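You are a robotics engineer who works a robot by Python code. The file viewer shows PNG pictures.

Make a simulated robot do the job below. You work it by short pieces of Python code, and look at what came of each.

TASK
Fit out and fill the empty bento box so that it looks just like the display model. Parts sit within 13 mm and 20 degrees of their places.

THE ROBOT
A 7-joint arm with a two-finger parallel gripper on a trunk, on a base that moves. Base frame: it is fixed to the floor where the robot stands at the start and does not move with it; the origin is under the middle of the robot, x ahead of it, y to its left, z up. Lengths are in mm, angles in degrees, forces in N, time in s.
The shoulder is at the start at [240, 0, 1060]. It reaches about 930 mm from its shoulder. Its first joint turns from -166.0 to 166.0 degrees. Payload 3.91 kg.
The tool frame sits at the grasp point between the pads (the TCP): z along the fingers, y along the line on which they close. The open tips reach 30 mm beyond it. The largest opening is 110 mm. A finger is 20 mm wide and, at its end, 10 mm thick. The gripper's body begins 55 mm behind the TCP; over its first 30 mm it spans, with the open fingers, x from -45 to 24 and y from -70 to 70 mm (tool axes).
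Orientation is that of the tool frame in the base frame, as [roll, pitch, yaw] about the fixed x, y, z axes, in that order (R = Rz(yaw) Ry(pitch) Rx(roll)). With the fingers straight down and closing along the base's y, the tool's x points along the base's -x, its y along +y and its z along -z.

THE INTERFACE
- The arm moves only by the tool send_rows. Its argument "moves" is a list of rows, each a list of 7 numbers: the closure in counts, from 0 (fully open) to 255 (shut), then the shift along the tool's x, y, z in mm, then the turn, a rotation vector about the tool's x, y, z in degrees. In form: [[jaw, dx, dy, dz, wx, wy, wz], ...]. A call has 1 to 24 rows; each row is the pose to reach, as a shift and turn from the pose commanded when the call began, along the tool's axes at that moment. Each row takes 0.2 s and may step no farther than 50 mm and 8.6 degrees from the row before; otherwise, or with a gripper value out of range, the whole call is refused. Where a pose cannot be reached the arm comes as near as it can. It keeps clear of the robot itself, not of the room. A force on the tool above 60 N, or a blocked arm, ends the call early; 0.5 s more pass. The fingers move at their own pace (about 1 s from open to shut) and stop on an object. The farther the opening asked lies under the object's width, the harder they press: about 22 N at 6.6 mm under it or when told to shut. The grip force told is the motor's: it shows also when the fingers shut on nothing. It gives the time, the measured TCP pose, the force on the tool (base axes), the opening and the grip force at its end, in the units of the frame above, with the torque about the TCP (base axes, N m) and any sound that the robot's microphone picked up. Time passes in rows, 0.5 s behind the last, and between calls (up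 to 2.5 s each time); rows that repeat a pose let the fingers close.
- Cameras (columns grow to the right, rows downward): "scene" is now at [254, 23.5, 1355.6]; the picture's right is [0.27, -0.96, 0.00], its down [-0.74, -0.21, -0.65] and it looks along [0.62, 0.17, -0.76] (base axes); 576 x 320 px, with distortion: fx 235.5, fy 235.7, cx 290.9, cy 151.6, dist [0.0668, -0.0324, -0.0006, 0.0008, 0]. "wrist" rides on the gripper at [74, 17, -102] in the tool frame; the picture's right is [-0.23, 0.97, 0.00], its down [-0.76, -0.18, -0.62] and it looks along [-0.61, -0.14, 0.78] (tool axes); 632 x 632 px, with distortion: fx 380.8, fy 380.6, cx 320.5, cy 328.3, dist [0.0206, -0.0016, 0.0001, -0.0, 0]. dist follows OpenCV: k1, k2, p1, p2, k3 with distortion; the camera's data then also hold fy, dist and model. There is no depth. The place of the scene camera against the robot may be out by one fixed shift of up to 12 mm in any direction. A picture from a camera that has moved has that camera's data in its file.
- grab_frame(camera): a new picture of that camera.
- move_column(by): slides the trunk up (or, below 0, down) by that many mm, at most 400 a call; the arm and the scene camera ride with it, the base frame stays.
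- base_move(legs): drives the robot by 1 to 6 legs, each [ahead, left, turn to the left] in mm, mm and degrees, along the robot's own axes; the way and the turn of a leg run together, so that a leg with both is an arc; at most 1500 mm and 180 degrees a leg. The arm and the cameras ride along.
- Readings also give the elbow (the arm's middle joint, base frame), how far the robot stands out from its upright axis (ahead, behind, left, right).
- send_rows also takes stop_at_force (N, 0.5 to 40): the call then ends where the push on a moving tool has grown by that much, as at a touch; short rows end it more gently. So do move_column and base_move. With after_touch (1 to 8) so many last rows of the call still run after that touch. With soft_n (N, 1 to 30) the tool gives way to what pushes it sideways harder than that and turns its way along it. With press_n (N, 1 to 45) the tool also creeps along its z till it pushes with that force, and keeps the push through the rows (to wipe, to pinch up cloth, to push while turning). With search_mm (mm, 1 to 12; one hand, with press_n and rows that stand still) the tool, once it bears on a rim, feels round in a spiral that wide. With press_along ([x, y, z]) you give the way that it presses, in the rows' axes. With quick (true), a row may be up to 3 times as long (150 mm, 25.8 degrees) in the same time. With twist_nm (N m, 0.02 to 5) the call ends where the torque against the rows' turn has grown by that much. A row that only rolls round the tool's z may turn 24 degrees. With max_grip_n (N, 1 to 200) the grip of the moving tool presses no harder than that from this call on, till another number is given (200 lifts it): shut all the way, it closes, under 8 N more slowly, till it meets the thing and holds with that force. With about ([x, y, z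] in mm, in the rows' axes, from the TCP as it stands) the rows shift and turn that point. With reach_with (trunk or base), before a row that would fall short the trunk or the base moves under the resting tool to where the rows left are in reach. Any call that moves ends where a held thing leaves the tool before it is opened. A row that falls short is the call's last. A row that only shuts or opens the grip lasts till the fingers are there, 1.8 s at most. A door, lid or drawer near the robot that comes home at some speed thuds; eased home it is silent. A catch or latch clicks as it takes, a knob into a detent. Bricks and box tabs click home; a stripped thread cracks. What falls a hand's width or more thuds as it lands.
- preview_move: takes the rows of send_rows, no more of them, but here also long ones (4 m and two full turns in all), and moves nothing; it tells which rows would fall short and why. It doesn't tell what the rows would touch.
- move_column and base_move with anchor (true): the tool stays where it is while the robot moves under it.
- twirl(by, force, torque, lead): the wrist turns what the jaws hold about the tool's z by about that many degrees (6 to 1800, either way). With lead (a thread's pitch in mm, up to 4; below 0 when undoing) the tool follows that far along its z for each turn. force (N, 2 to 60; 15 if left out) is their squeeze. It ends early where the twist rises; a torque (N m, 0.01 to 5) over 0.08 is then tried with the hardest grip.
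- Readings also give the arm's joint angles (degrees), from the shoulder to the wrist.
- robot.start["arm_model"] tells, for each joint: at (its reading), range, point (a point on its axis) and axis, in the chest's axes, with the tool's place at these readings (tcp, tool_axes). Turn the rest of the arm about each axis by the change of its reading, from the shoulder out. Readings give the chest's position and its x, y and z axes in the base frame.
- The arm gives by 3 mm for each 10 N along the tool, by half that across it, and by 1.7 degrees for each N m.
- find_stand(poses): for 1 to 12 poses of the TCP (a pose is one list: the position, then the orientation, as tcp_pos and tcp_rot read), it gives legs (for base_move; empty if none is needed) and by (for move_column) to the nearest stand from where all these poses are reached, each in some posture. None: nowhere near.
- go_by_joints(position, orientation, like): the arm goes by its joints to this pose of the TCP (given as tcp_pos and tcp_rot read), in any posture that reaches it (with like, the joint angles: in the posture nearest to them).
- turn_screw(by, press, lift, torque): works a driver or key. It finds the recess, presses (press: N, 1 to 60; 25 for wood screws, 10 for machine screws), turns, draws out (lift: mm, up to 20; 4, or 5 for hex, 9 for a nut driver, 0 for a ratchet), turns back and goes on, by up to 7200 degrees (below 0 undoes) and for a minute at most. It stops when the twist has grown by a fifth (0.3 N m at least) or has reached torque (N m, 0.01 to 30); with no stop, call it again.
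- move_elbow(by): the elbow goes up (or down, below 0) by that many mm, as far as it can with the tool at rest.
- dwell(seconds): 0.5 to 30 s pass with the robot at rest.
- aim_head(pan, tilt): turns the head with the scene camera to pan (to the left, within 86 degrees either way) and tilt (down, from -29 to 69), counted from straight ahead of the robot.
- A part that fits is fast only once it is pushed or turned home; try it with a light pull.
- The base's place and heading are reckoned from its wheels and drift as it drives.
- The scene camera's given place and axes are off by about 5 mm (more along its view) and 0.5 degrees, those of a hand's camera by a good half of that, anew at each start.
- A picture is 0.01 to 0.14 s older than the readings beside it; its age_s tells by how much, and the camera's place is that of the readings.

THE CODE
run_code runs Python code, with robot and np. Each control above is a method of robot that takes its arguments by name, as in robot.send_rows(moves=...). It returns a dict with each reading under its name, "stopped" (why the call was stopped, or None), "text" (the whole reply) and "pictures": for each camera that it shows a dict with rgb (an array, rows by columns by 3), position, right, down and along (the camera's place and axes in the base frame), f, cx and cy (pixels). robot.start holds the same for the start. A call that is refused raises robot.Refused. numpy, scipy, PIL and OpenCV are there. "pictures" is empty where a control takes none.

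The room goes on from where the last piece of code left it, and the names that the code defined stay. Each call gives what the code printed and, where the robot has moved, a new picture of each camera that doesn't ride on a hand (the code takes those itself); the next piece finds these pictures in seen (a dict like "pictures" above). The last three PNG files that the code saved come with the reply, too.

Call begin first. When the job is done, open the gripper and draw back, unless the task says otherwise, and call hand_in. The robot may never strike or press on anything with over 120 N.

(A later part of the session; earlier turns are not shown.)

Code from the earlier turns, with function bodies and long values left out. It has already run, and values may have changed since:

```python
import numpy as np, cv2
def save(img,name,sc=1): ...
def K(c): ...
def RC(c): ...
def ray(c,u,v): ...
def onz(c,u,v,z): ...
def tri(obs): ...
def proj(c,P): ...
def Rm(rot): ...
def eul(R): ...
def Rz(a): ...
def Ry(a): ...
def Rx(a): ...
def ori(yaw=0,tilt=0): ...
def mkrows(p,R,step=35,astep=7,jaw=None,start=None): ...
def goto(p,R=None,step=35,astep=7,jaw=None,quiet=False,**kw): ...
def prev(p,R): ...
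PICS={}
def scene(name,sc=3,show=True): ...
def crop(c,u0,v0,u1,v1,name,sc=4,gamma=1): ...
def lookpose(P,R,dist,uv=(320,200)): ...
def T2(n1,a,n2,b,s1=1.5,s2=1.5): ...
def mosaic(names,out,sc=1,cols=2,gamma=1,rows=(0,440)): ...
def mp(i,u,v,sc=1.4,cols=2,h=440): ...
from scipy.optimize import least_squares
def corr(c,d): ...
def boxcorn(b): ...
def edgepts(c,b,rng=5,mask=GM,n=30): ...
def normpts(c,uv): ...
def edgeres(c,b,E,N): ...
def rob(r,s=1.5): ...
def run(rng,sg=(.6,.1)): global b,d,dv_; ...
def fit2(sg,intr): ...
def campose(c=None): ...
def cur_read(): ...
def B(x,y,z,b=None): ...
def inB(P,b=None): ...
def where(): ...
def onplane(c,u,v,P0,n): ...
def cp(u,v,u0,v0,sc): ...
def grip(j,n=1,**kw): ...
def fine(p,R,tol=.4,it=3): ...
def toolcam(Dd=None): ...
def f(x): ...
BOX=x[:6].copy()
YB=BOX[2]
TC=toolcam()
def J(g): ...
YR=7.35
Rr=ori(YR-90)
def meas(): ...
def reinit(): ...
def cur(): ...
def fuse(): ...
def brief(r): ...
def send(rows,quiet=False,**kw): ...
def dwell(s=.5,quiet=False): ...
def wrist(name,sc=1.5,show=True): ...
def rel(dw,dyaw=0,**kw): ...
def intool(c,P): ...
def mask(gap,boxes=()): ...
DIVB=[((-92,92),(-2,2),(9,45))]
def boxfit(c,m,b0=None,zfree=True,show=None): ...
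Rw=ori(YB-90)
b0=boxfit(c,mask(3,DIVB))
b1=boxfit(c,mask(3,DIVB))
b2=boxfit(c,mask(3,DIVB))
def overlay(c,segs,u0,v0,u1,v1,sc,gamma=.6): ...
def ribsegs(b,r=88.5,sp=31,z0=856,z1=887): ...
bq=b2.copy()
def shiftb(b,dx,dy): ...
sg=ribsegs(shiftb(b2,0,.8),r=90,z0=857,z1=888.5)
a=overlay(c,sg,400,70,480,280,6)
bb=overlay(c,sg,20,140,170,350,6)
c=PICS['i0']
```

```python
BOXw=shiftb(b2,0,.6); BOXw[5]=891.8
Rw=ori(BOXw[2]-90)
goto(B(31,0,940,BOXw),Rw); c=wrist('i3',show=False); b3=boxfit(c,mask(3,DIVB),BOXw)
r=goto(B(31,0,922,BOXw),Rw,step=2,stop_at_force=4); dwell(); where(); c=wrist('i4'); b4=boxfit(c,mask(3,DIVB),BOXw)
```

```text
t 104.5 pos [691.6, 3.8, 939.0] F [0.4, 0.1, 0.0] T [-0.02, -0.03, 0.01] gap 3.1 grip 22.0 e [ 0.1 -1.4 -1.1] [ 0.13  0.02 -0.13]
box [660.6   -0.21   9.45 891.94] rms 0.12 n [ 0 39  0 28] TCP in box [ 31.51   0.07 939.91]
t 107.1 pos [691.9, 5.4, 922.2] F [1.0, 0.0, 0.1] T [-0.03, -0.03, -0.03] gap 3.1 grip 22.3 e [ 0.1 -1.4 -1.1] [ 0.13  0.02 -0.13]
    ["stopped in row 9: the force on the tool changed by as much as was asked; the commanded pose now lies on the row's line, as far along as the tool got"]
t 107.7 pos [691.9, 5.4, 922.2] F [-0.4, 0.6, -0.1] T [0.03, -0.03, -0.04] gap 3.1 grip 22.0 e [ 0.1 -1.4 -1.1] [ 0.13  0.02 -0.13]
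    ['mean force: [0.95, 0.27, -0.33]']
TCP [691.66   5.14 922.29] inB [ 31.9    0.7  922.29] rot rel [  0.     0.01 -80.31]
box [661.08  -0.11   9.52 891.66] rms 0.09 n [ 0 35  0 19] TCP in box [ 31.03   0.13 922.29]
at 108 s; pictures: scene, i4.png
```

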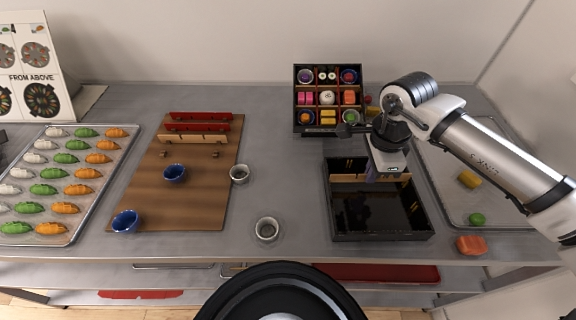

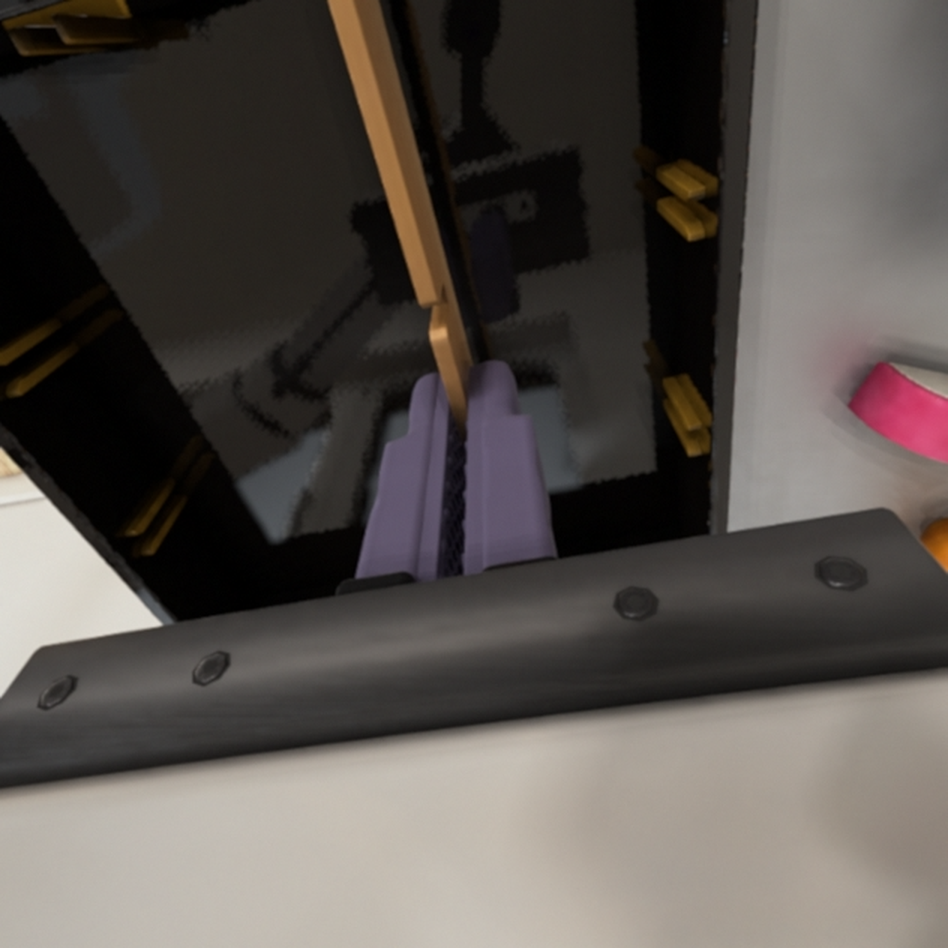

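```python
r=rel([0,0,-28],step=2,stop_at_force=6); dwell(); where(); c=wrist('i5'); b5=boxfit(c,mask(3,DIVB),BOXw)
```

```text
t 110.7 pos [693.5, 6.1, 897.0] F [0.2, 0.1, 2.3] T [-0.15, -0.03, -0.04] gap 3.1 grip 22.2 e [1.8 0.2 2.5] [ 0.09  0.09 -0.18]
t 111.2 pos [693.5, 6.1, 897.0] F [0.0, -0.1, 3.1] T [-0.07, 0.02, -0.07] gap 3.1 grip 21.6 e [1.8 0.2 2.5] [ 0.09  0.09 -0.18]
    ['mean force: [-0.62, 0.29, 3.08]']
TCP [692.03   5.18 894.79] inB [ 32.27   0.68 894.79] rot rel [ -0.01   0.03 -80.35]
box [660.45  -0.23   9.44 889.94] rms 0.11 n [ 0 28  0  5] TCP in box [ 32.04   0.16 894.79]
at 111 s; pictures: scene, i5.png
```

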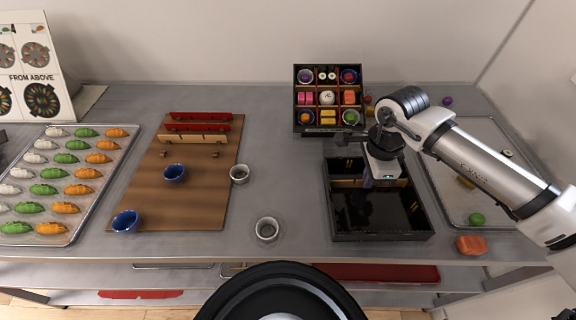

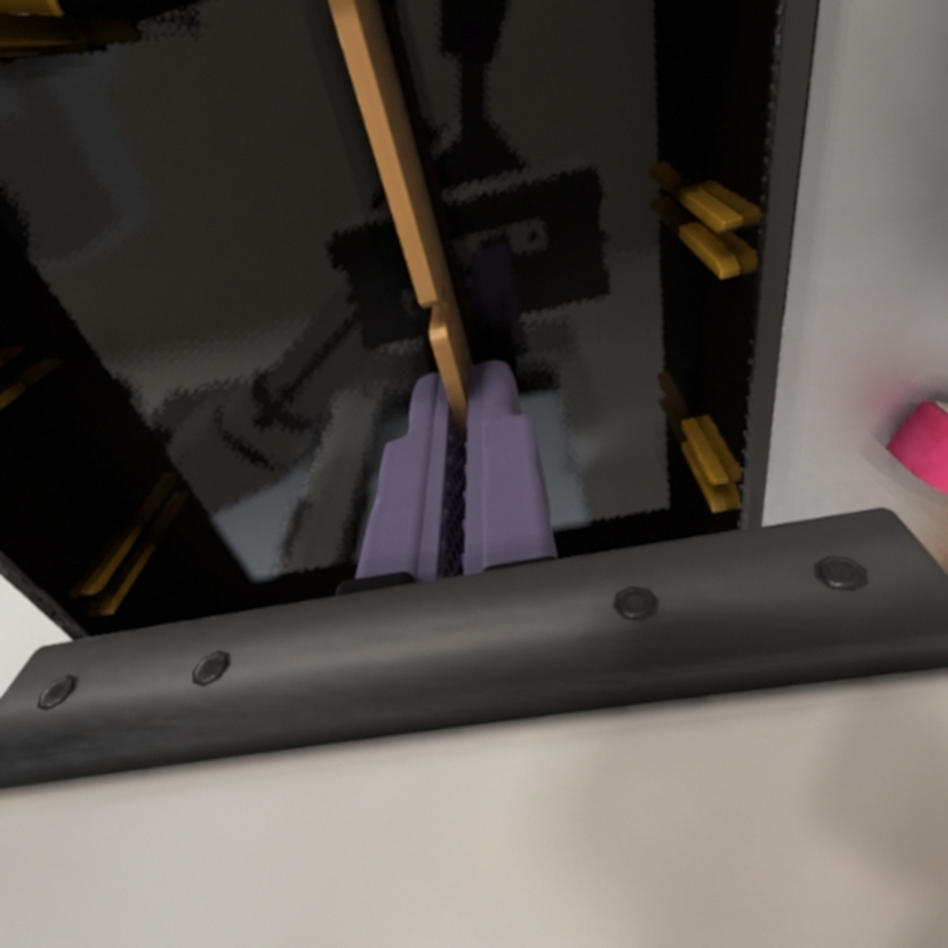

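```python
r=rel([0,0,-2],step=1,stop_at_force=10); dwell(); 
rel([0,0,3],step=2); grip(J(24),2); rel([0,0,60],step=20); 
goto(B(15,0,1050),Rw,jaw=0); c=wrist('i6'); b6=boxfit(c,mask(110),BOXw)
```

```text
t 111.8 pos [693.4, 6.1, 897.0] F [-0.9, -0.7, 10.9] T [0.0, -0.01, -0.02] gap 3.1 grip 21.9 e [0.4 0.5 4. ] [ 0.11 -0.12 -0.18]
t 112.3 pos [693.4, 6.1, 897.0] F [-0.1, -0.7, 11.0] T [-0.04, 0.01, 0.01] gap 3.1 grip 21.7 e [0.4 0.5 4. ] [ 0.11 -0.12 -0.18]
    ['mean force: [-0.18, -0.28, 10.28]']
t 113.1 pos [692.8, 5.1, 896.5] F [0.0, -0.6, 0.5] T [0.0, -0.02, 0.01] gap 3.1 grip 22.1 e [ 0.6 -0.1  1.3] [ 0.03  0.1  -0.14]
t 114.1 pos [692.7, 5.2, 896.6] F [0.2, -0.2, 0.2] T [-0.01, 0.01, 0.04] gap 24.0 grip 0.0 e [ 0.6 -0.1  1.3] [ 0.03  0.1  -0.14]
    ['mean force: [-0.01, 0.24, 0.1]']
t 115.2 pos [692.2, 5.8, 956.6] F [-0.7, -0.3, -0.2] T [0.02, 0.02, 0.07] gap 24.0 grip 0.0 e [0.1 0.2 1. ] [ 0.06  0.   -0.11]
t 116.4 pos [674.7, 1.6, 1049.6] F [0.1, 0.1, 1.1] T [-0.01, 0.0, 0.01] gap 110.2 grip 0.1 e [-0.3  0.5 -0.3] [ 0.14 -0.19  0.19]
box [660.4   -1.68   9.26 892.17] rms 0.11 n [50 41  9 50] TCP in box [  15.02    1.03 1049.96]
at 116 s; pictures: scene, i6.png
```

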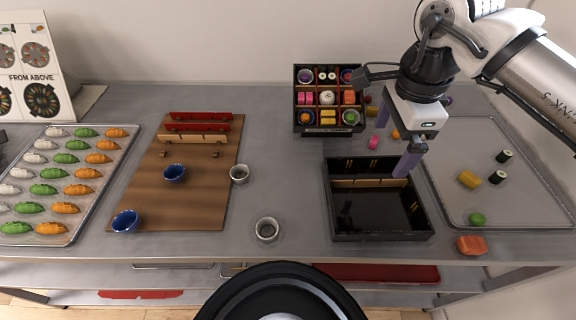

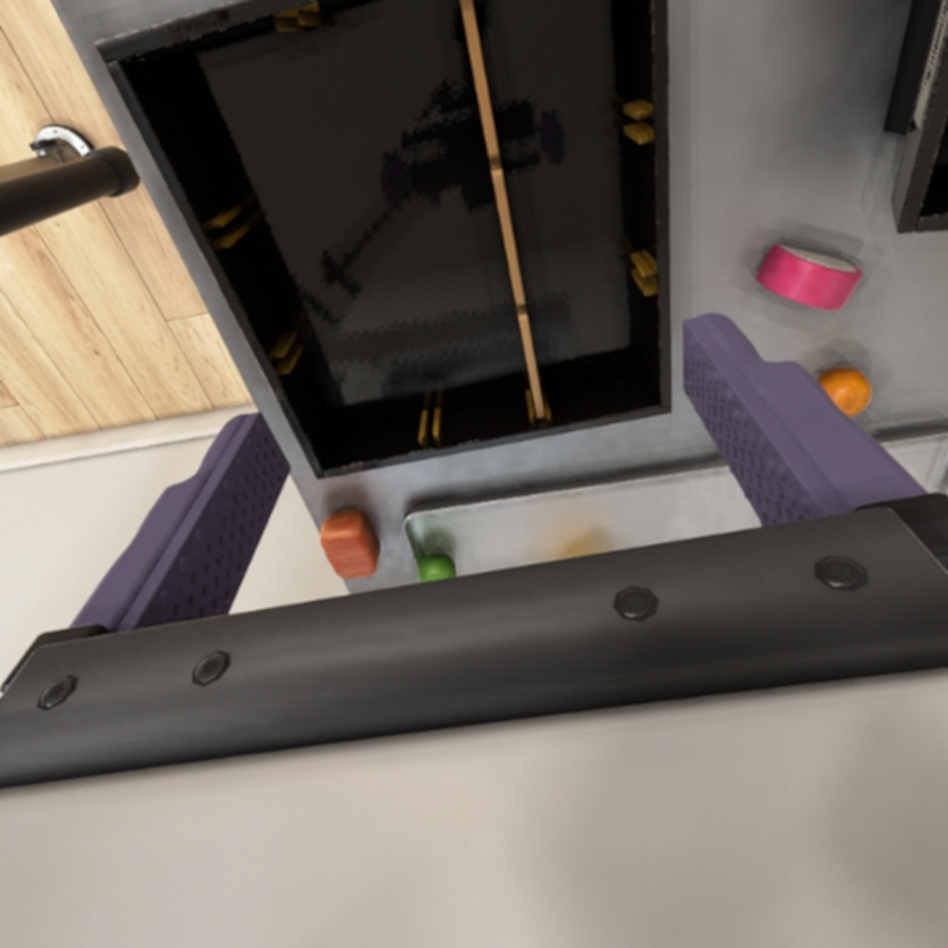

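```python
pg,Rg=PICS['p1']['tcp']; print(pg)
W2=pg+Rg@np.array([0,47.7,0]); W2[2]=899
goto(W2+[0,0,120],Rr,jaw=J(36),quiet=True); goto(W2+[0,0,40],Rr); c=wrist('q0',show=False)
def divsegs(c,C,yaw,ztop=888.5,h=32.5,L=92,red=False):
    f=lambda x,y,z: np.array([C[0],C[1],0])+Rz(yaw)@np.array([y,x,0])+[0,0,z]
    segs=[]
    for s_ in (-1,1):
        segs.append(([f(t,s_*1.85,ztop) for t in np.linspace(-L,L,15)],(0,255,255)))
        if not red:
            for e in (27,35): segs.append(([f(s_*e,-5,ztop),f(s_*e,5,ztop)],(0,255,0)))
        else:
            segs.append(([f(s_*31-4,1.85,ztop-h),f(s_*31-2.3,1.85,ztop-h+2.5),f(s_*31-2.3,1.85,ztop-h/2),f(s_*31+2.3,1.85,ztop-h/2),f(s_*31+2.3,1.85,ztop-h+2.5),f(s_*31+4,1.85,ztop-h)],(0,255,0)))
        segs.append(([f(s_*L,-5,ztop),f(s_*L,5,ztop)],(0,255,0)))
    return segs
save(overlay(c,divsegs(c,W2,YR),220,0,400,400,4,1),'o1.png')
```

```text
[724.58128337 473.9650281  899.00573043]
t 120.7 pos [769.5, 481.1, 938.0] F [-0.2, 0.5, 0.8] T [0.0, 0.0, 0.02] gap 35.2 grip 0.1 e [-1.2  0.8 -0.8] [-0.08 -0.11  0.21]
at 121 s; pictures: scene, o1.png
```

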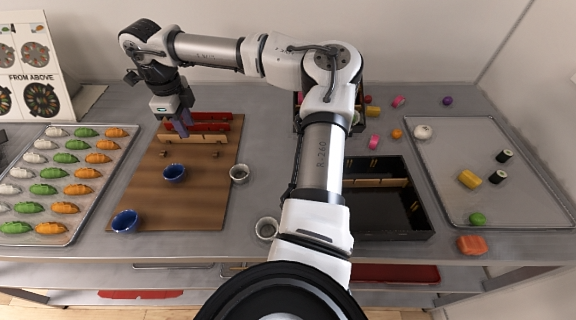

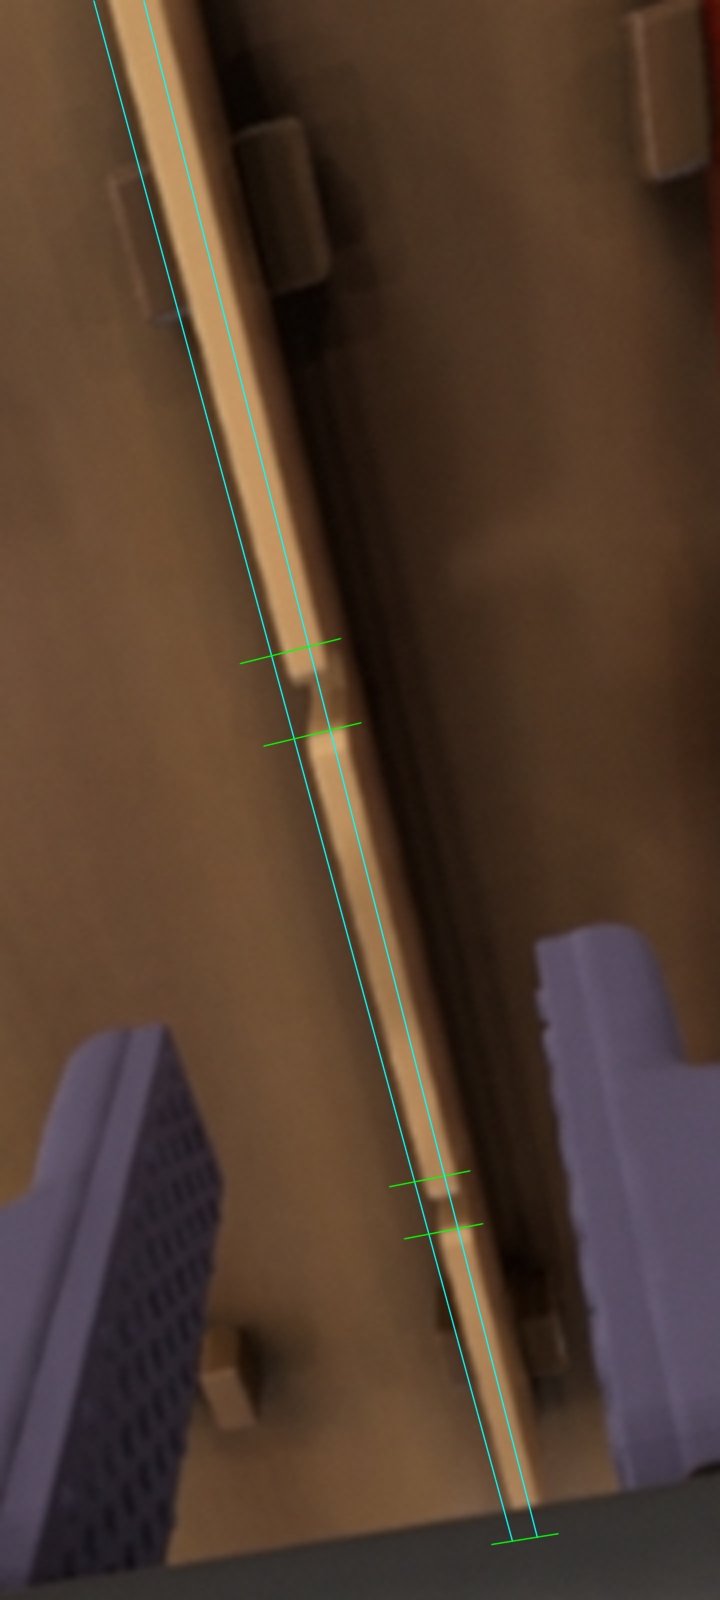

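```python
W2=W2+Rr@np.array([-2,1.0,0]); goto(W2,Rr,step=12); c=wrist('q1',show=False)
save(overlay(c,divsegs(c,W2,YR),200,0,400,400,4,1),'o1.png')
```

```text
t 121.8 pos [773.0, 479.1, 900.3] F [0.2, -0.6, -0.7] T [0.03, 0.0, -0.02] gap 35.2 grip 0.2 e [-1.3  0.7  0.7] [-0.14 -0.05  0.21]
at 122 s; pictures: scene, o1.png
```

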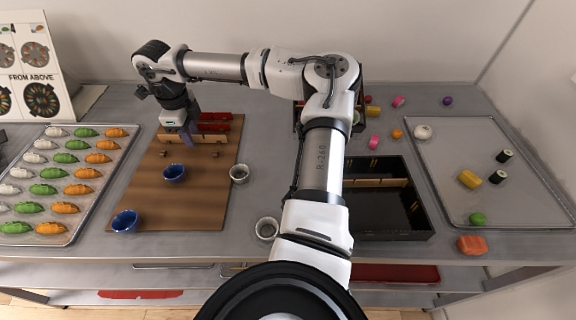

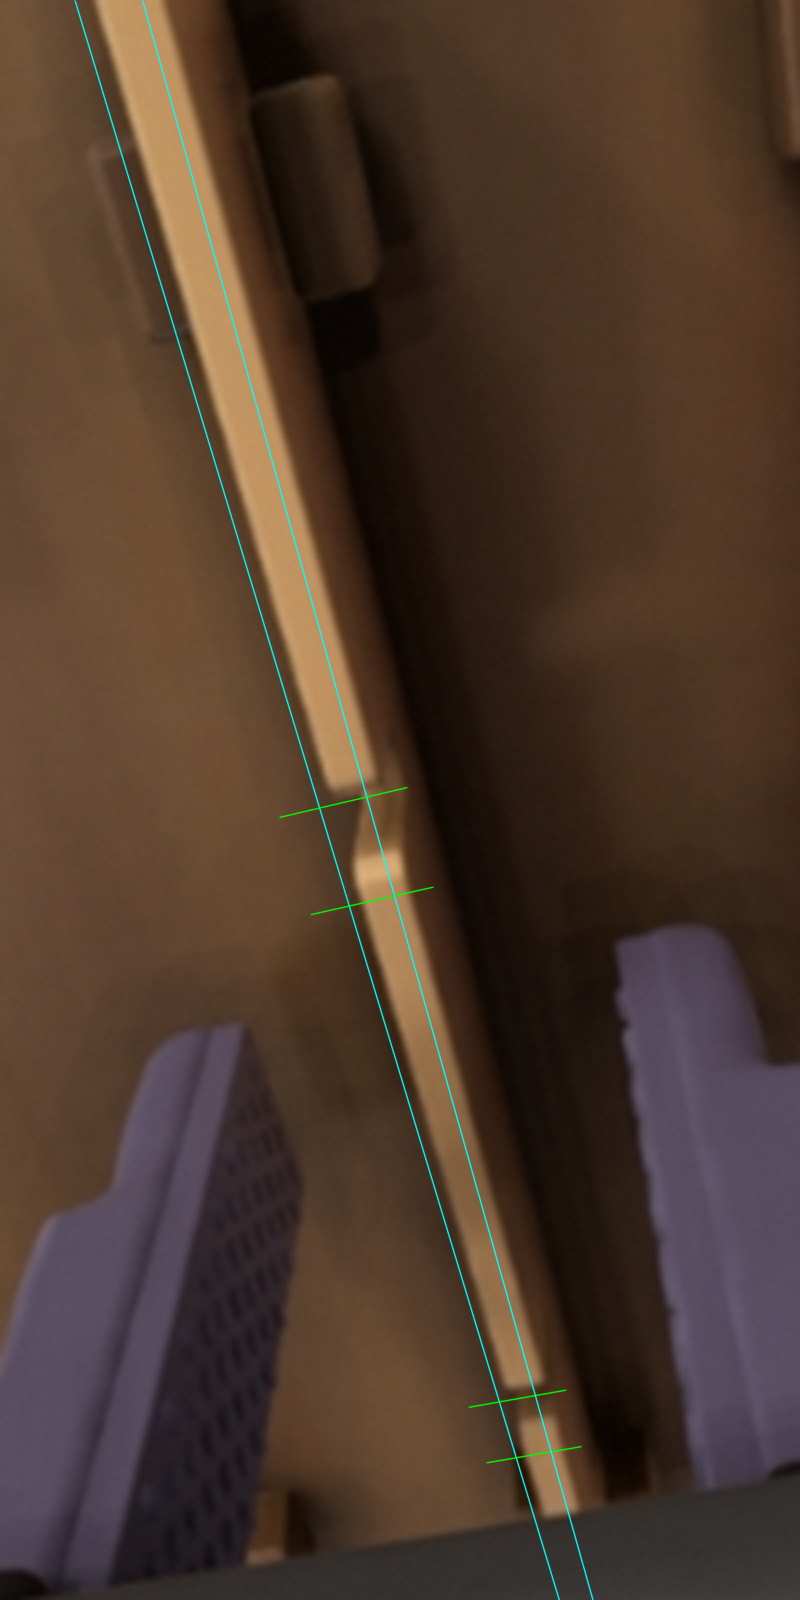

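```python
rel(Rr@np.array([.8,1.0,0])); grip(J(10)); grip(255,2); dwell()
rel([0,0,15],step=3,stop_at_force=12); rel([0,0,60],step=15); c=wrist('q3',show=False)
p,R=cur()
save(np.hstack([overlay(PICS[n],divsegs(PICS[n],PICS[n]['tcp'][0],YR,ztop=PICS[n]['tcp'][0][2]-10.5),200,0,360,300,5,1) for n in ('p3','q3')]),'o1.png')
```

```text
t 122.3 pos [772.2, 478.8, 899.7] F [-0.1, 0.1, -0.7] T [0.0, 0.02, -0.02] gap 35.2 grip 0.1 e [-1.3 -0.7  0.7] [-0.09 -0.03  0.25]
t 123.1 pos [772.1, 478.9, 899.7] F [-0.5, 0.1, 0.2] T [-0.02, -0.01, 0.02] gap 10.5 grip 0.1 e [-1.3 -0.7  0.7] [-0.09 -0.03  0.25]
    ['mean force: [0.19, 0.09, -0.02]']
t 124.1 pos [772.1, 478.9, 899.7] F [0.8, 0.1, -1.1] T [0.01, 0.0, 0.04] gap 3.0 grip 22.4 e [-1.3 -0.7  0.7] [-0.09 -0.03  0.25]
    ['mean force: [-0.12, -0.07, 0.05]']
t 124.6 pos [772.1, 478.9, 899.7] F [-0.5, 0.2, 0.7] T [-0.02, 0.01, -0.03] gap 3.0 grip 22.2 e [-1.3 -0.7  0.7] [-0.09 -0.03  0.25]
    ['mean force: [0.22, -0.34, 0.15]']
t 126.0 pos [772.5, 479.0, 913.5] F [0.2, 1.3, 0.3] T [-0.02, 0.0, -0.01] gap 3.0 grip 22.1 e [-1.7 -0.3 -0. ] [-0.12  0.03  0.1 ]
t 127.3 pos [772.4, 479.5, 972.2] F [0.2, -0.2, -0.1] T [0.0, 0.0, 0.0] gap 3.0 grip 22.0 e [-1.7  0.4 -1.4] [-0.08 -0.03  0.24]
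at 127 s; pictures: scene, o1.png
```

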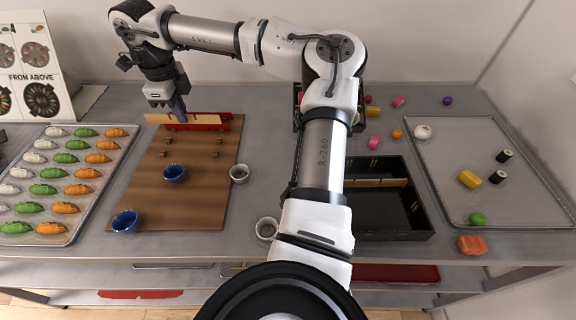

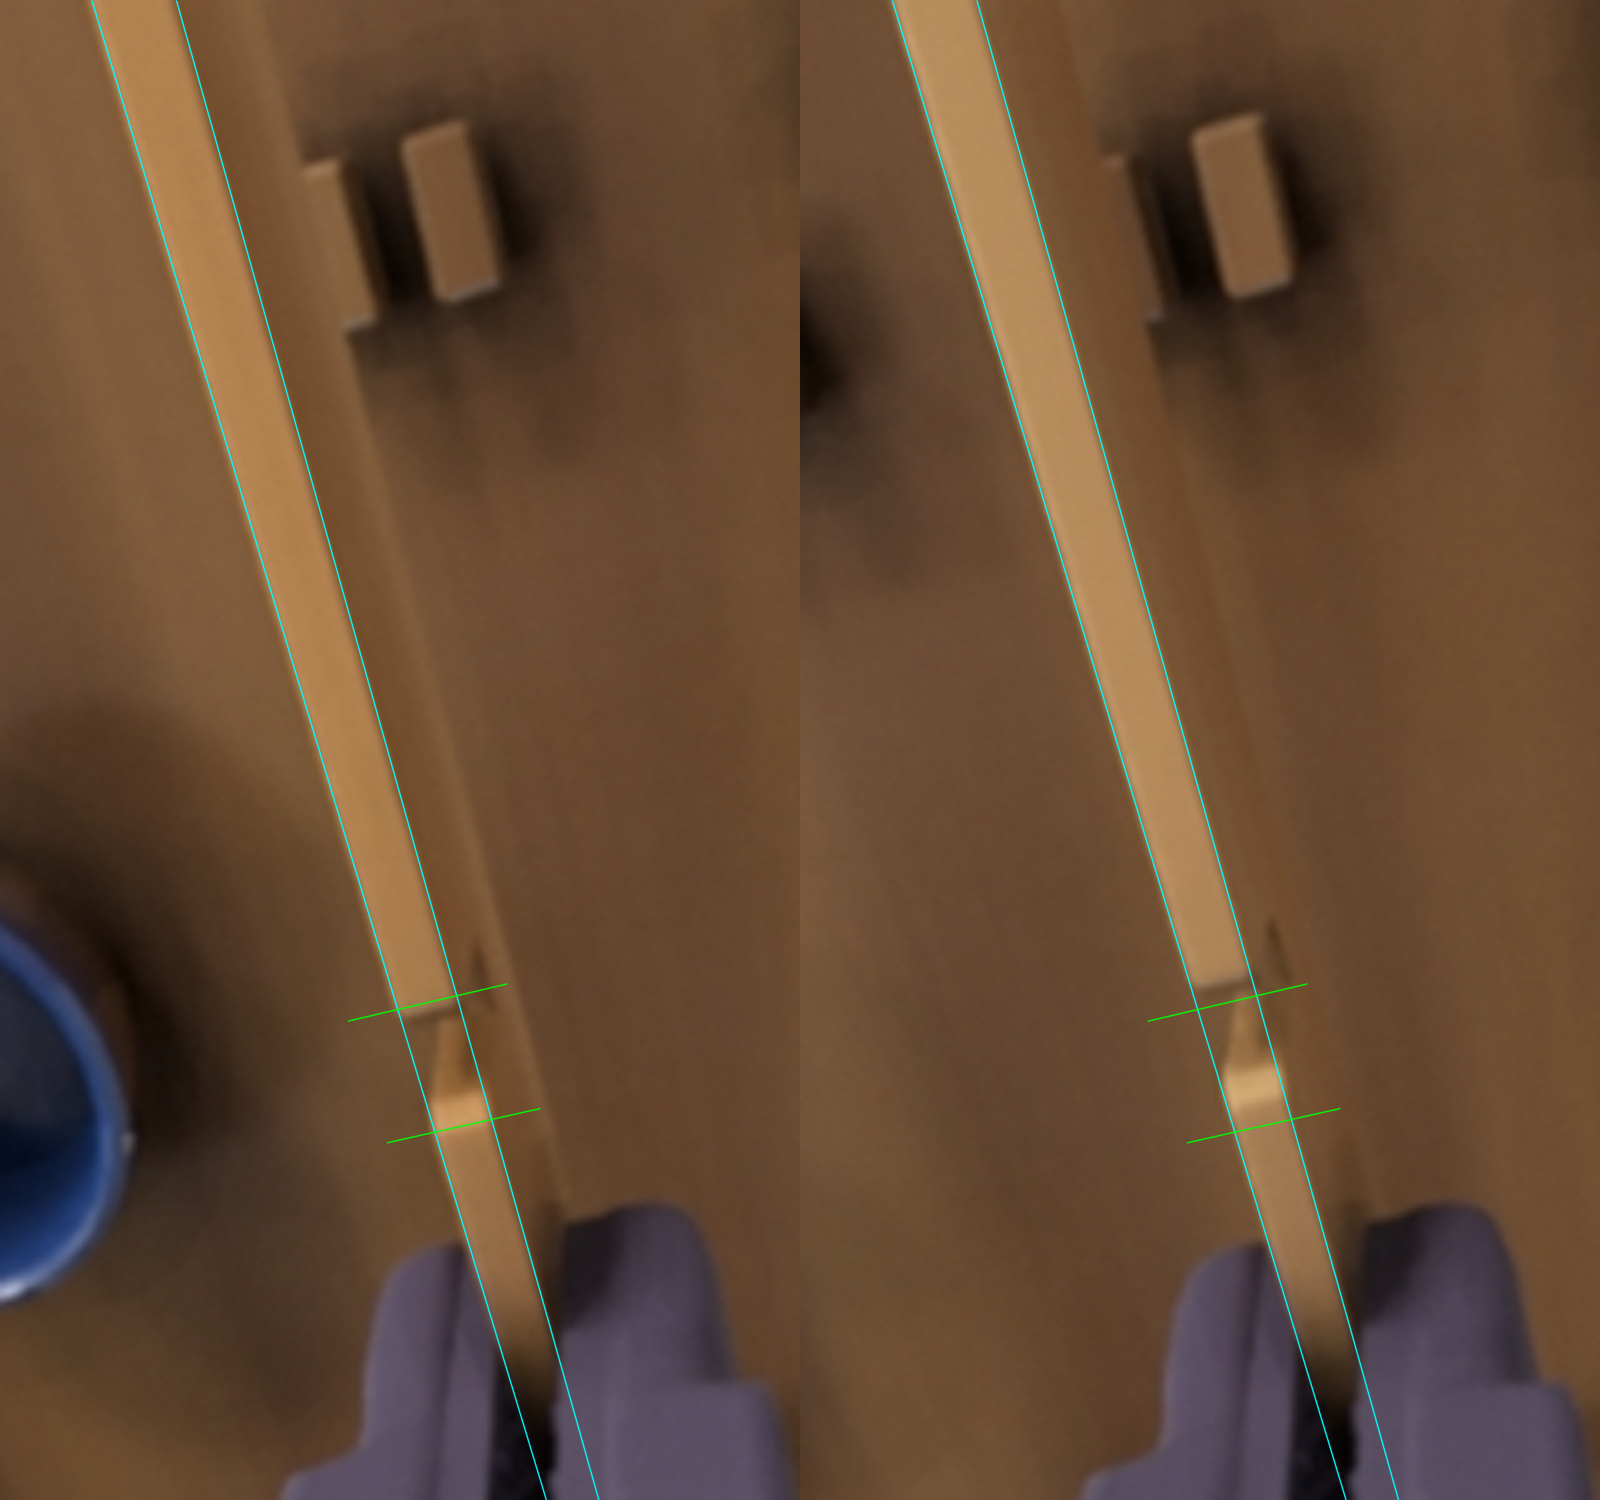

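```python
rel([0,0,70],quiet=True)
goto(B(-31,-1.4,1045,BOXw),Rw); c=wrist('j0',show=False); b0=boxfit(c,mask(3,DIVB),BOXw)
goto(B(-31,-1.4,1000,BOXw),Rw); c=wrist('j1',show=False); b1=boxfit(c,mask(3,DIVB),BOXw)
goto(B(-31,-1.4,945,BOXw),Rw); c=wrist('j2',show=False); b2=boxfit(c,mask(3,DIVB),b1)
save(overlay(c,ribsegs(b2,r=90,z0=856,z1=887.5),60,0,632,400,3),'o1.png')
```

```text
t 131.9 pos [630.0, -7.1, 1043.8] F [0.8, 0.4, 0.3] T [0.01, 0.01, -0.02] gap 3.0 grip 21.8 e [-1.2 -1.  -0.8] [ 0.08 -0.38  0.02]
box [661.25  -0.     9.49 891.65] rms 0.15 n [28 39  0 44] TCP in box [ -31.26   -1.62 1044.93]
t 132.8 pos [630.6, -7.7, 999.5] F [-0.1, 0.2, -0.4] T [-0.01, 0.03, 0.01] gap 3.0 grip 22.4 e [-1.1 -1.1 -0.8] [ 0.06 -0.2   0.03]
box [661.54   0.15   9.47 892.73] rms 0.15 n [28 39  0 44] TCP in box [-31.57  -1.75 999.94]
t 133.7 pos [630.0, -7.6, 944.0] F [0.5, 0.6, -0.6] T [-0.02, -0.02, 0.0] gap 3.0 grip 22.1 e [-1.4 -0.8 -1.5] [ 0.01 -0.26 -0.05]
box [661.3    0.05   9.52 892.67] rms 0.14 n [ 0 17  0 44] TCP in box [-31.34  -1.64 944.88]
at 134 s; pictures: scene, o1.png
```

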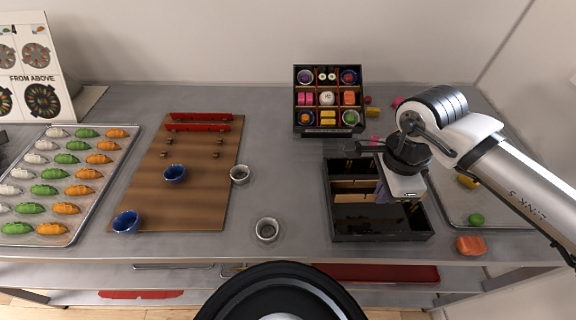

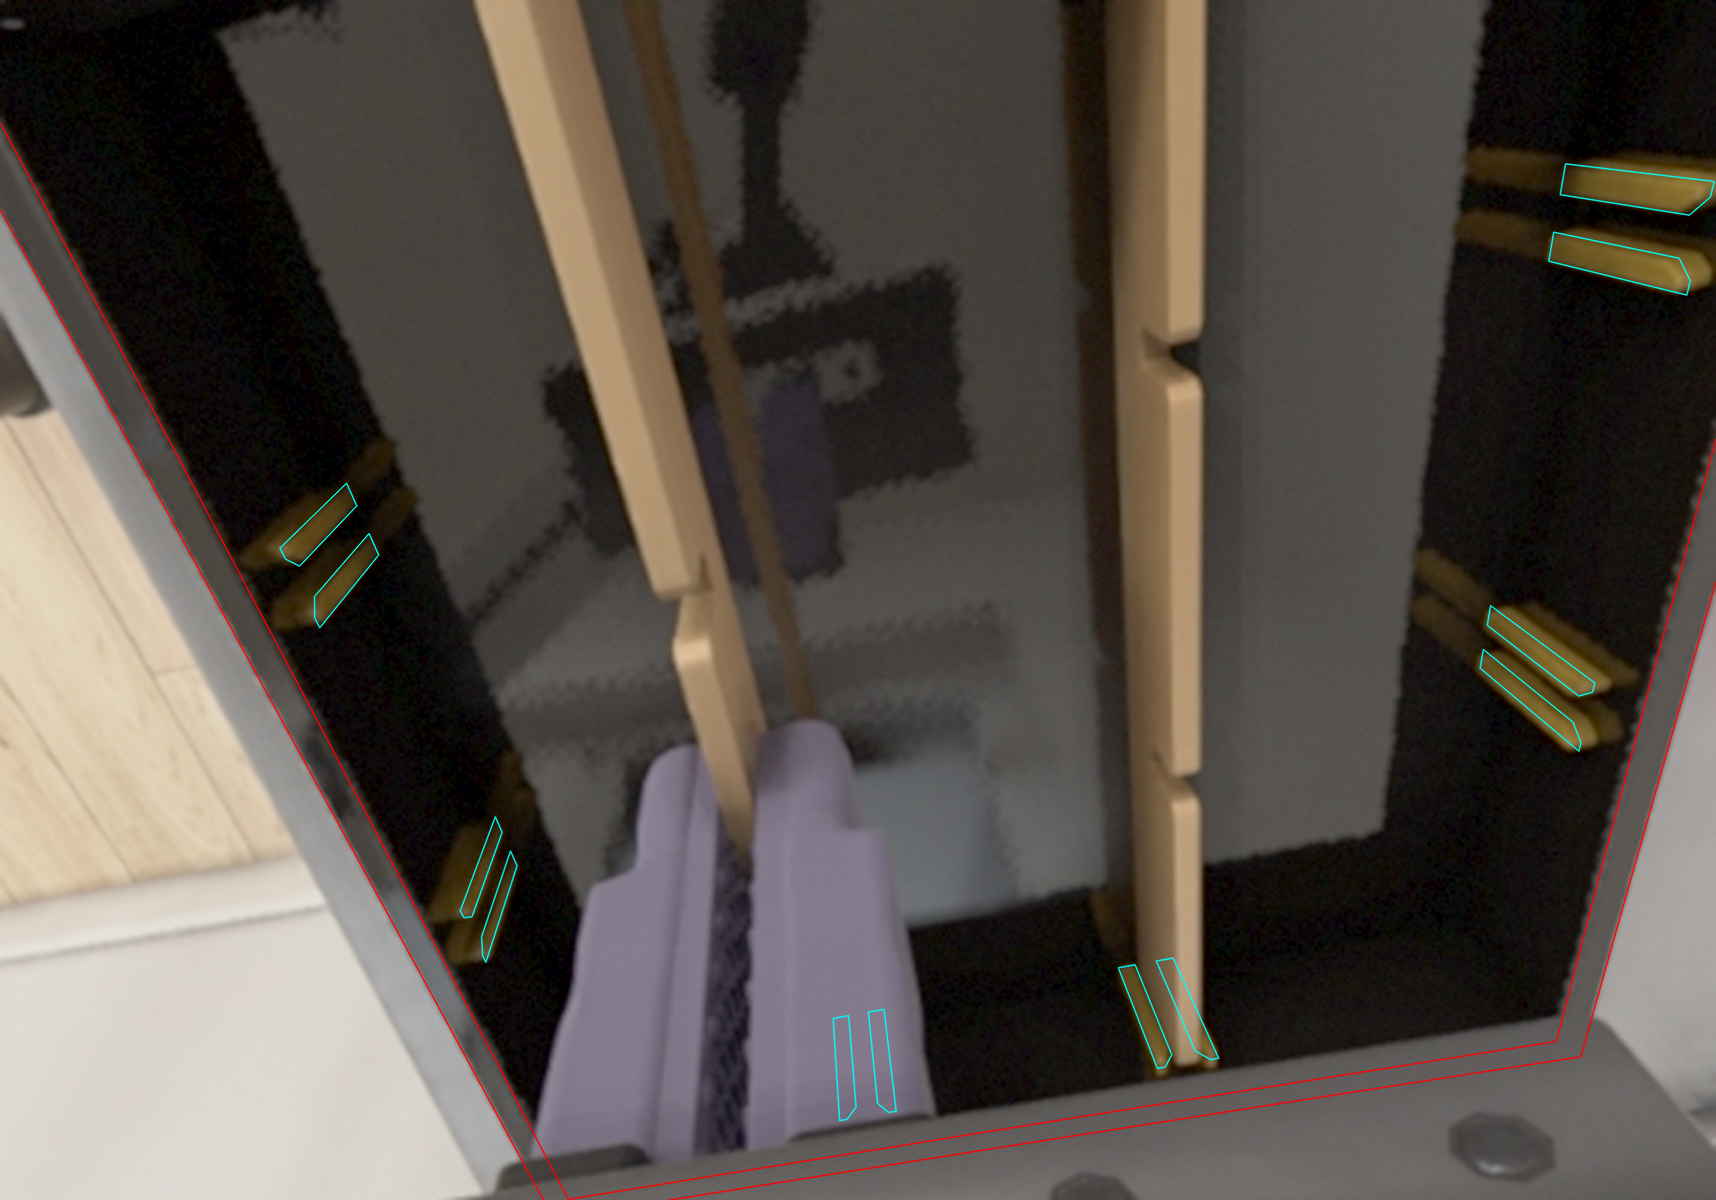

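```python
for uv in [(1186,330),(1185,402),(1184,772),(1185,810)]:
    print(inB(onz(c,*cp(*uv,60,0,3),887),b2).round(1))
BOXw=b2.copy(); Rw=ori(BOXw[2]-90)
goto(B(-31,-1.4,938,BOXw),Rw,quiet=True)
r=goto(B(-31,-1.4,915,BOXw),Rw,step=2,stop_at_force=6); dwell(); c=wrist('j3',show=False); b3=boxfit(c,mask(3,DIVB),BOXw)
if not r['stopped']:
    r=rel([0,0,-23],step=2,stop_at_force=8); dwell()
c=wrist('j4')
```

```text
[ 31.6  35.4 887. ]
[ 31.4  27.2 887. ]
[ 31.  -26.8 887. ]
[ 31.1 -33.8 887. ]
t 137.1 pos [630.6, -5.2, 914.3] F [0.3, -0.5, -1.2] T [-0.02, 0.0, 0.02] gap 3.0 grip 21.7 e [-0.6  0.6 -0.2] [-0.05 -0.15  0.06]
t 137.6 pos [630.6, -5.2, 914.4] F [-0.6, 0.2, 0.6] T [-0.01, 0.02, -0.04] gap 3.0 grip 22.8 e [-0.6  0.6 -0.2] [-0.05 -0.15  0.06]
    ['mean force: [0.01, 0.21, -0.3]']
box [661.24  -0.02   9.33 891.61] rms 0.19 n [ 0  0  0 36] TCP in box [-30.97  -1.39 914.99]
t 140.6 pos [629.6, -6.4, 897.6] F [0.3, -1.1, 0.2] T [0.05, 0.0, -0.02] gap 3.0 grip 22.4 e [-0.6  0.6 -0.2] [-0.05 -0.15  0.06]
    ["stopped in row 12: the force on the tool changed by as much as was asked; the commanded pose now lies on the row's line, as far along as the tool got"]
t 141.1 pos [629.7, -6.3, 897.6] F [0.0, 0.5, 0.4] T [0.03, 0.0, -0.02] gap 3.0 grip 21.9 e [-0.6  0.6 -0.2] [-0.05 -0.15  0.06]
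    ['mean force: [0.07, -0.07, 0.66]']
at 141 s; pictures: scene, j4.png
```

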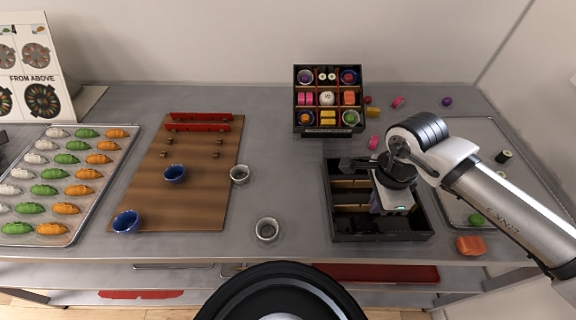

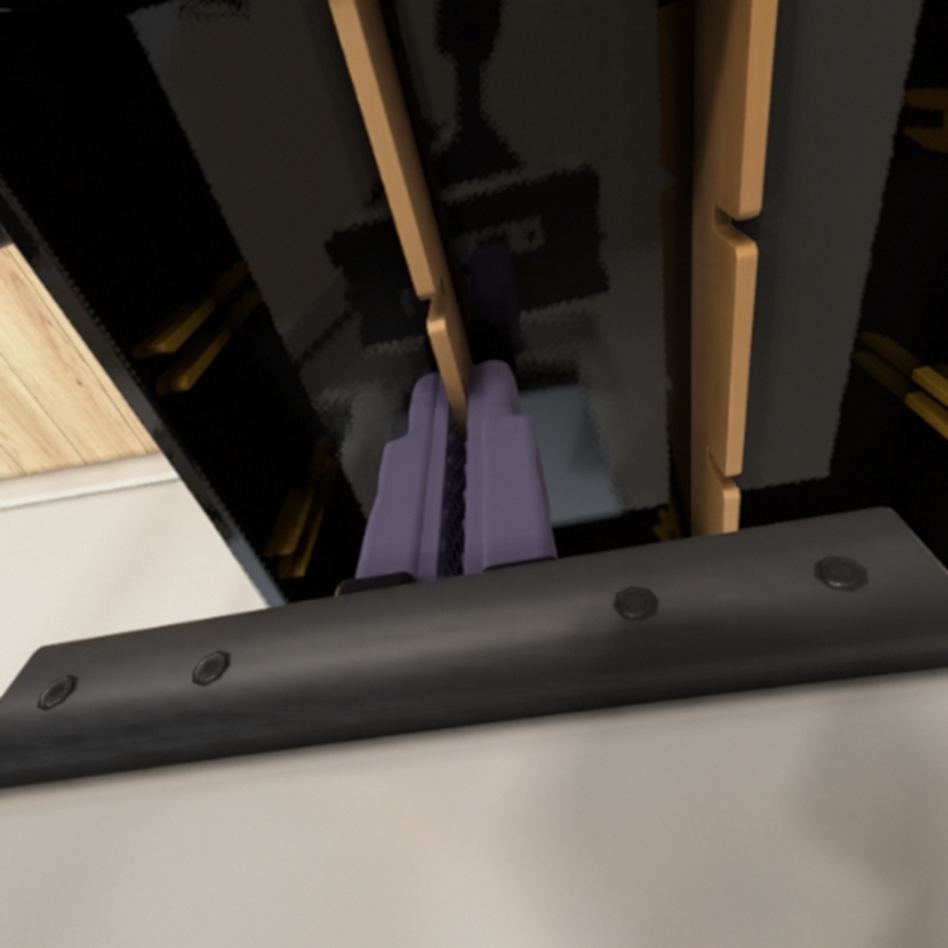

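```python
c=PICS['j4']
for uv in [(425,295),(437,320),(746,214),(744,248)]:
    print(onplane(TC,*cp(*uv,0,0,1.5),[0,0,10.5],np.array([0,0,1.])).round(1))
grip(J(24),2); rel([0,0,60],step=20); goto(B(-31,0,1040,BOXw),Rw,quiet=True)
pq,Rq=PICS['q1']['tcp']
R1c=W2+Rr@np.array([.8,1.0+47.7,0]); R1c[2]=899
goto(R1c+[0,0,140],Rr,jaw=J(36),quiet=True); c=wrist('r0',show=False)
goto(R1c+[0,0,40],Rr); c=wrist('r1',show=False)
save(np.hstack([overlay(PICS[n],divsegs(PICS[n],R1c,YR,red=True)+divsegs(PICS[n],R1c+Rr@np.array([0,47.7,0]),YR,red=True),220,0,450,400,3.7,.7) for n in ('r0','r1')]),'o1.png')
```

```text
[36.1 -0.2 10.5]
[30.7  0.8 10.5]
[36.8 61.4 10.5]
[30.7 61.4 10.5]
t 142.3 pos [629.7, -6.3, 897.6] F [0.0, -0.2, 0.0] T [0.01, 0.0, -0.02] gap 24.1 grip 0.1 e [-0.6  0.6 -0.2] [-0.05 -0.15  0.06]
    ['mean force: [0.11, -0.32, -0.04]']
t 143.4 pos [630.0, -7.1, 958.5] F [-0.1, 0.3, -0.3] T [-0.02, 0.01, 0.0] gap 24.1 grip 0.0 e [-0.8 -0.7  0.5] [ 0.02 -0.2   0.  ]
t 149.3 pos [820.7, 486.6, 939.1] F [-0.5, -0.6, -0.1] T [-0.03, -0.01, 0.01] gap 36.1 grip 0.0 e [-1.   1.3 -0.3] [ 0.05  0.24 -0.3 ]
at 149 s; pictures: scene, o1.png
```

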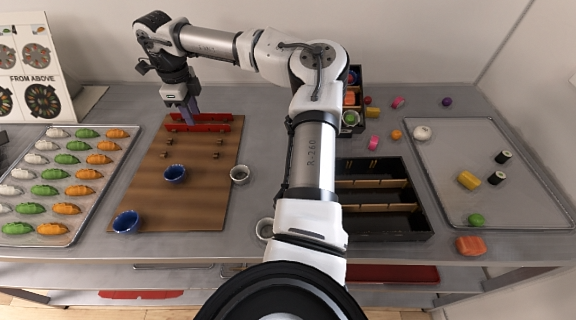

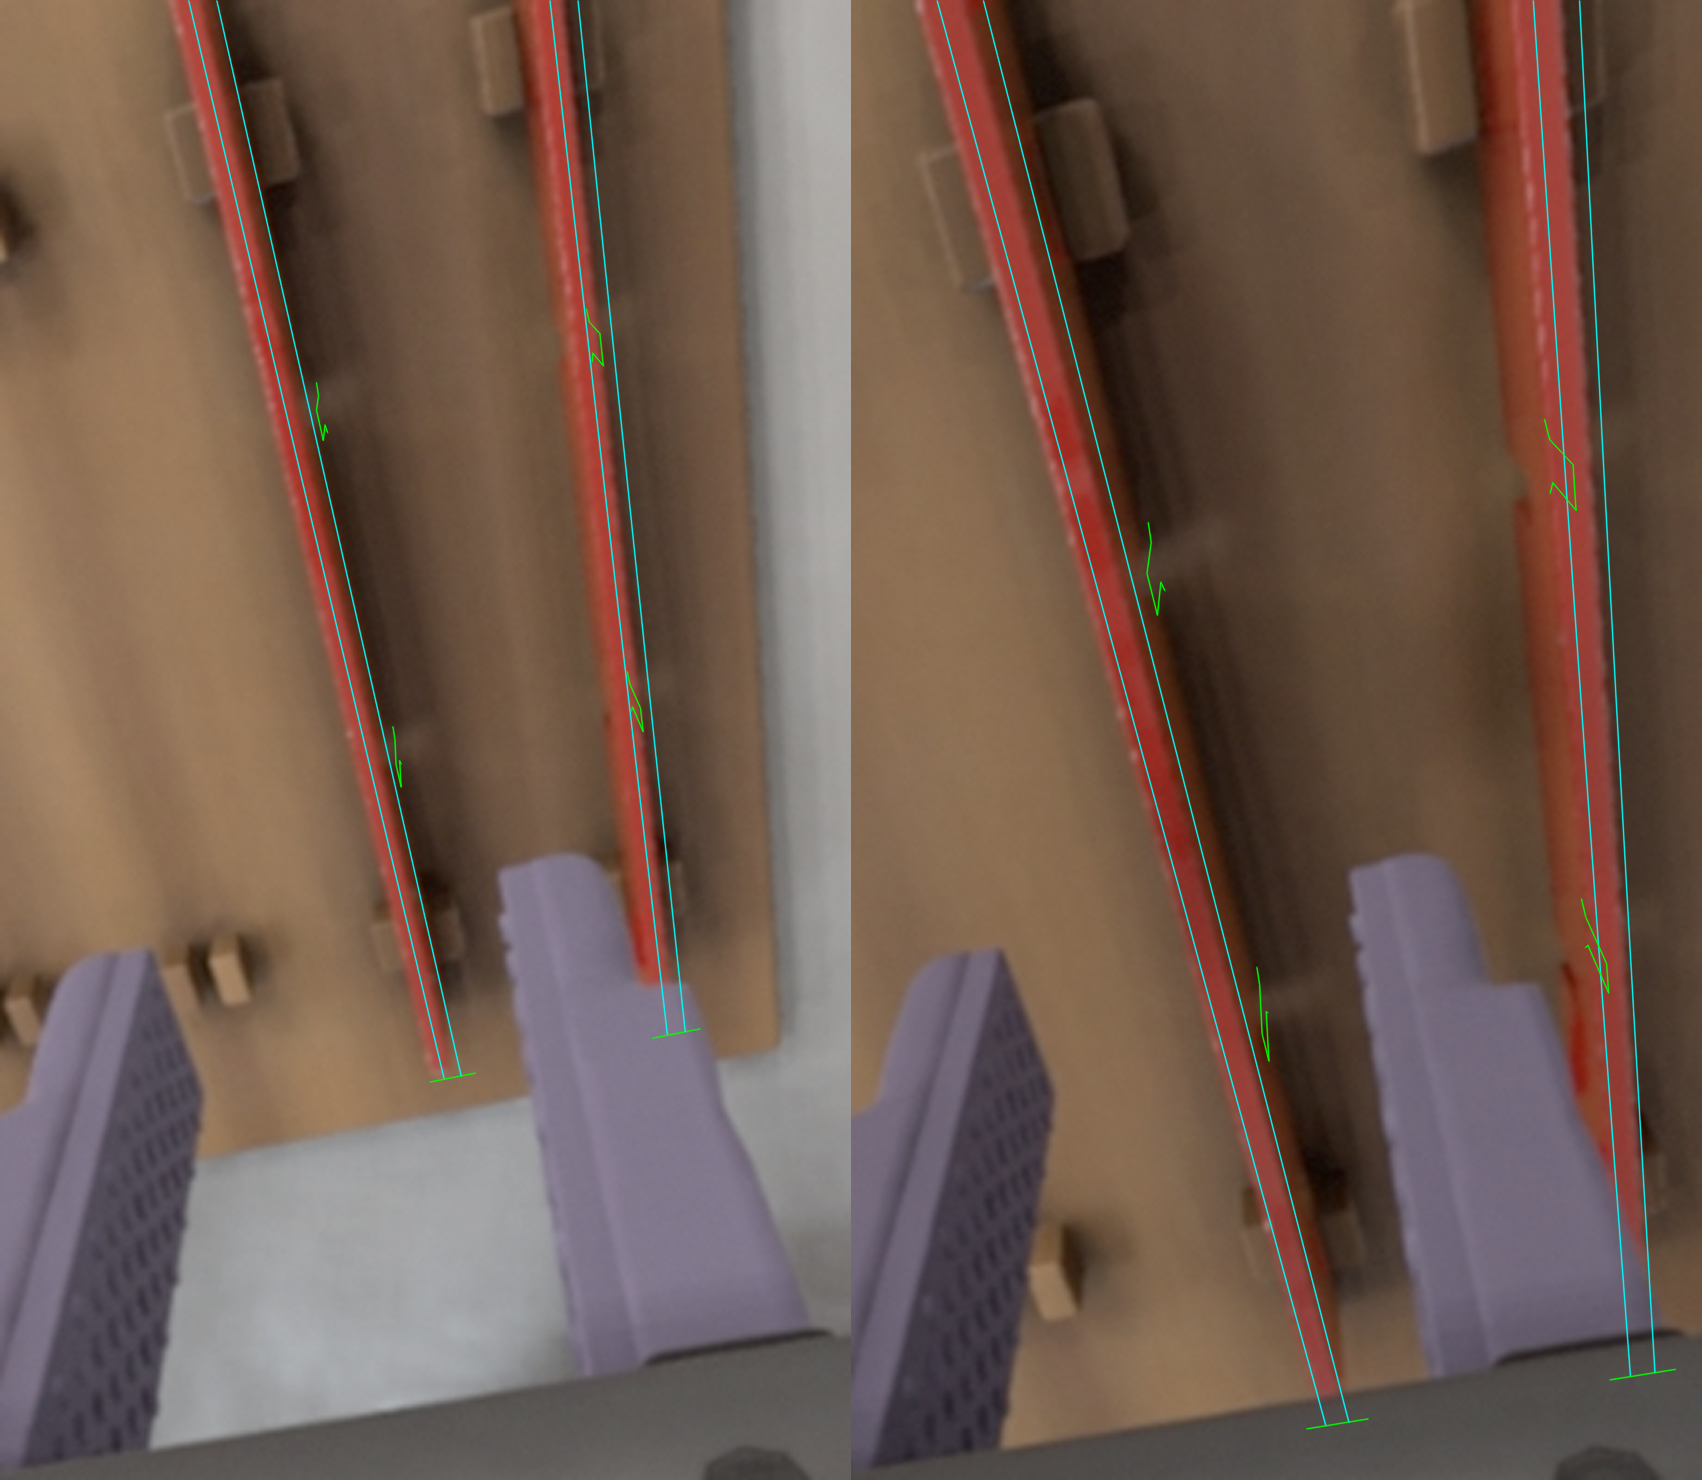

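```python
R1c=R1c+Rr@np.array([0,-1.3,0]); goto(R1c,Rr,step=12); c=wrist('r2',show=False)
def side(names,u0,v0,u1,v1,sc,gamma=.7,out='o1',grid=True):
    ims=[]
    for n in names:
        im=overlay(PICS[n],[],u0,v0,u1,v1,sc,gamma)
        if grid:
            for v in range(0,im.shape[0],100): im[v,::4]=(0,255,255)
            for u in range(0,im.shape[1],100): im[::4,u]=(0,255,255)
        ims.append(im)
    save(np.hstack(ims),out+'.png')
side(['p1','q1','r2'],210,10,310,110,6)
save(overlay(c,divsegs(c,R1c,YR,red=True)+divsegs(c,R1c+Rr@np.array([0,47.7-3.7,0]),YR,red=True),200,0,480,400,3.7,.7),'o2.png')
```

```text
t 150.6 pos [820.3, 483.5, 898.1] F [0.1, 0.3, -0.1] T [0.0, 0.03, -0.01] gap 36.1 grip 0.1 e [ 0.6 -0.9 -1.6] [ 0.06  0.17 -0.26]
at 151 s; pictures: scene, o1.png, o2.png
```

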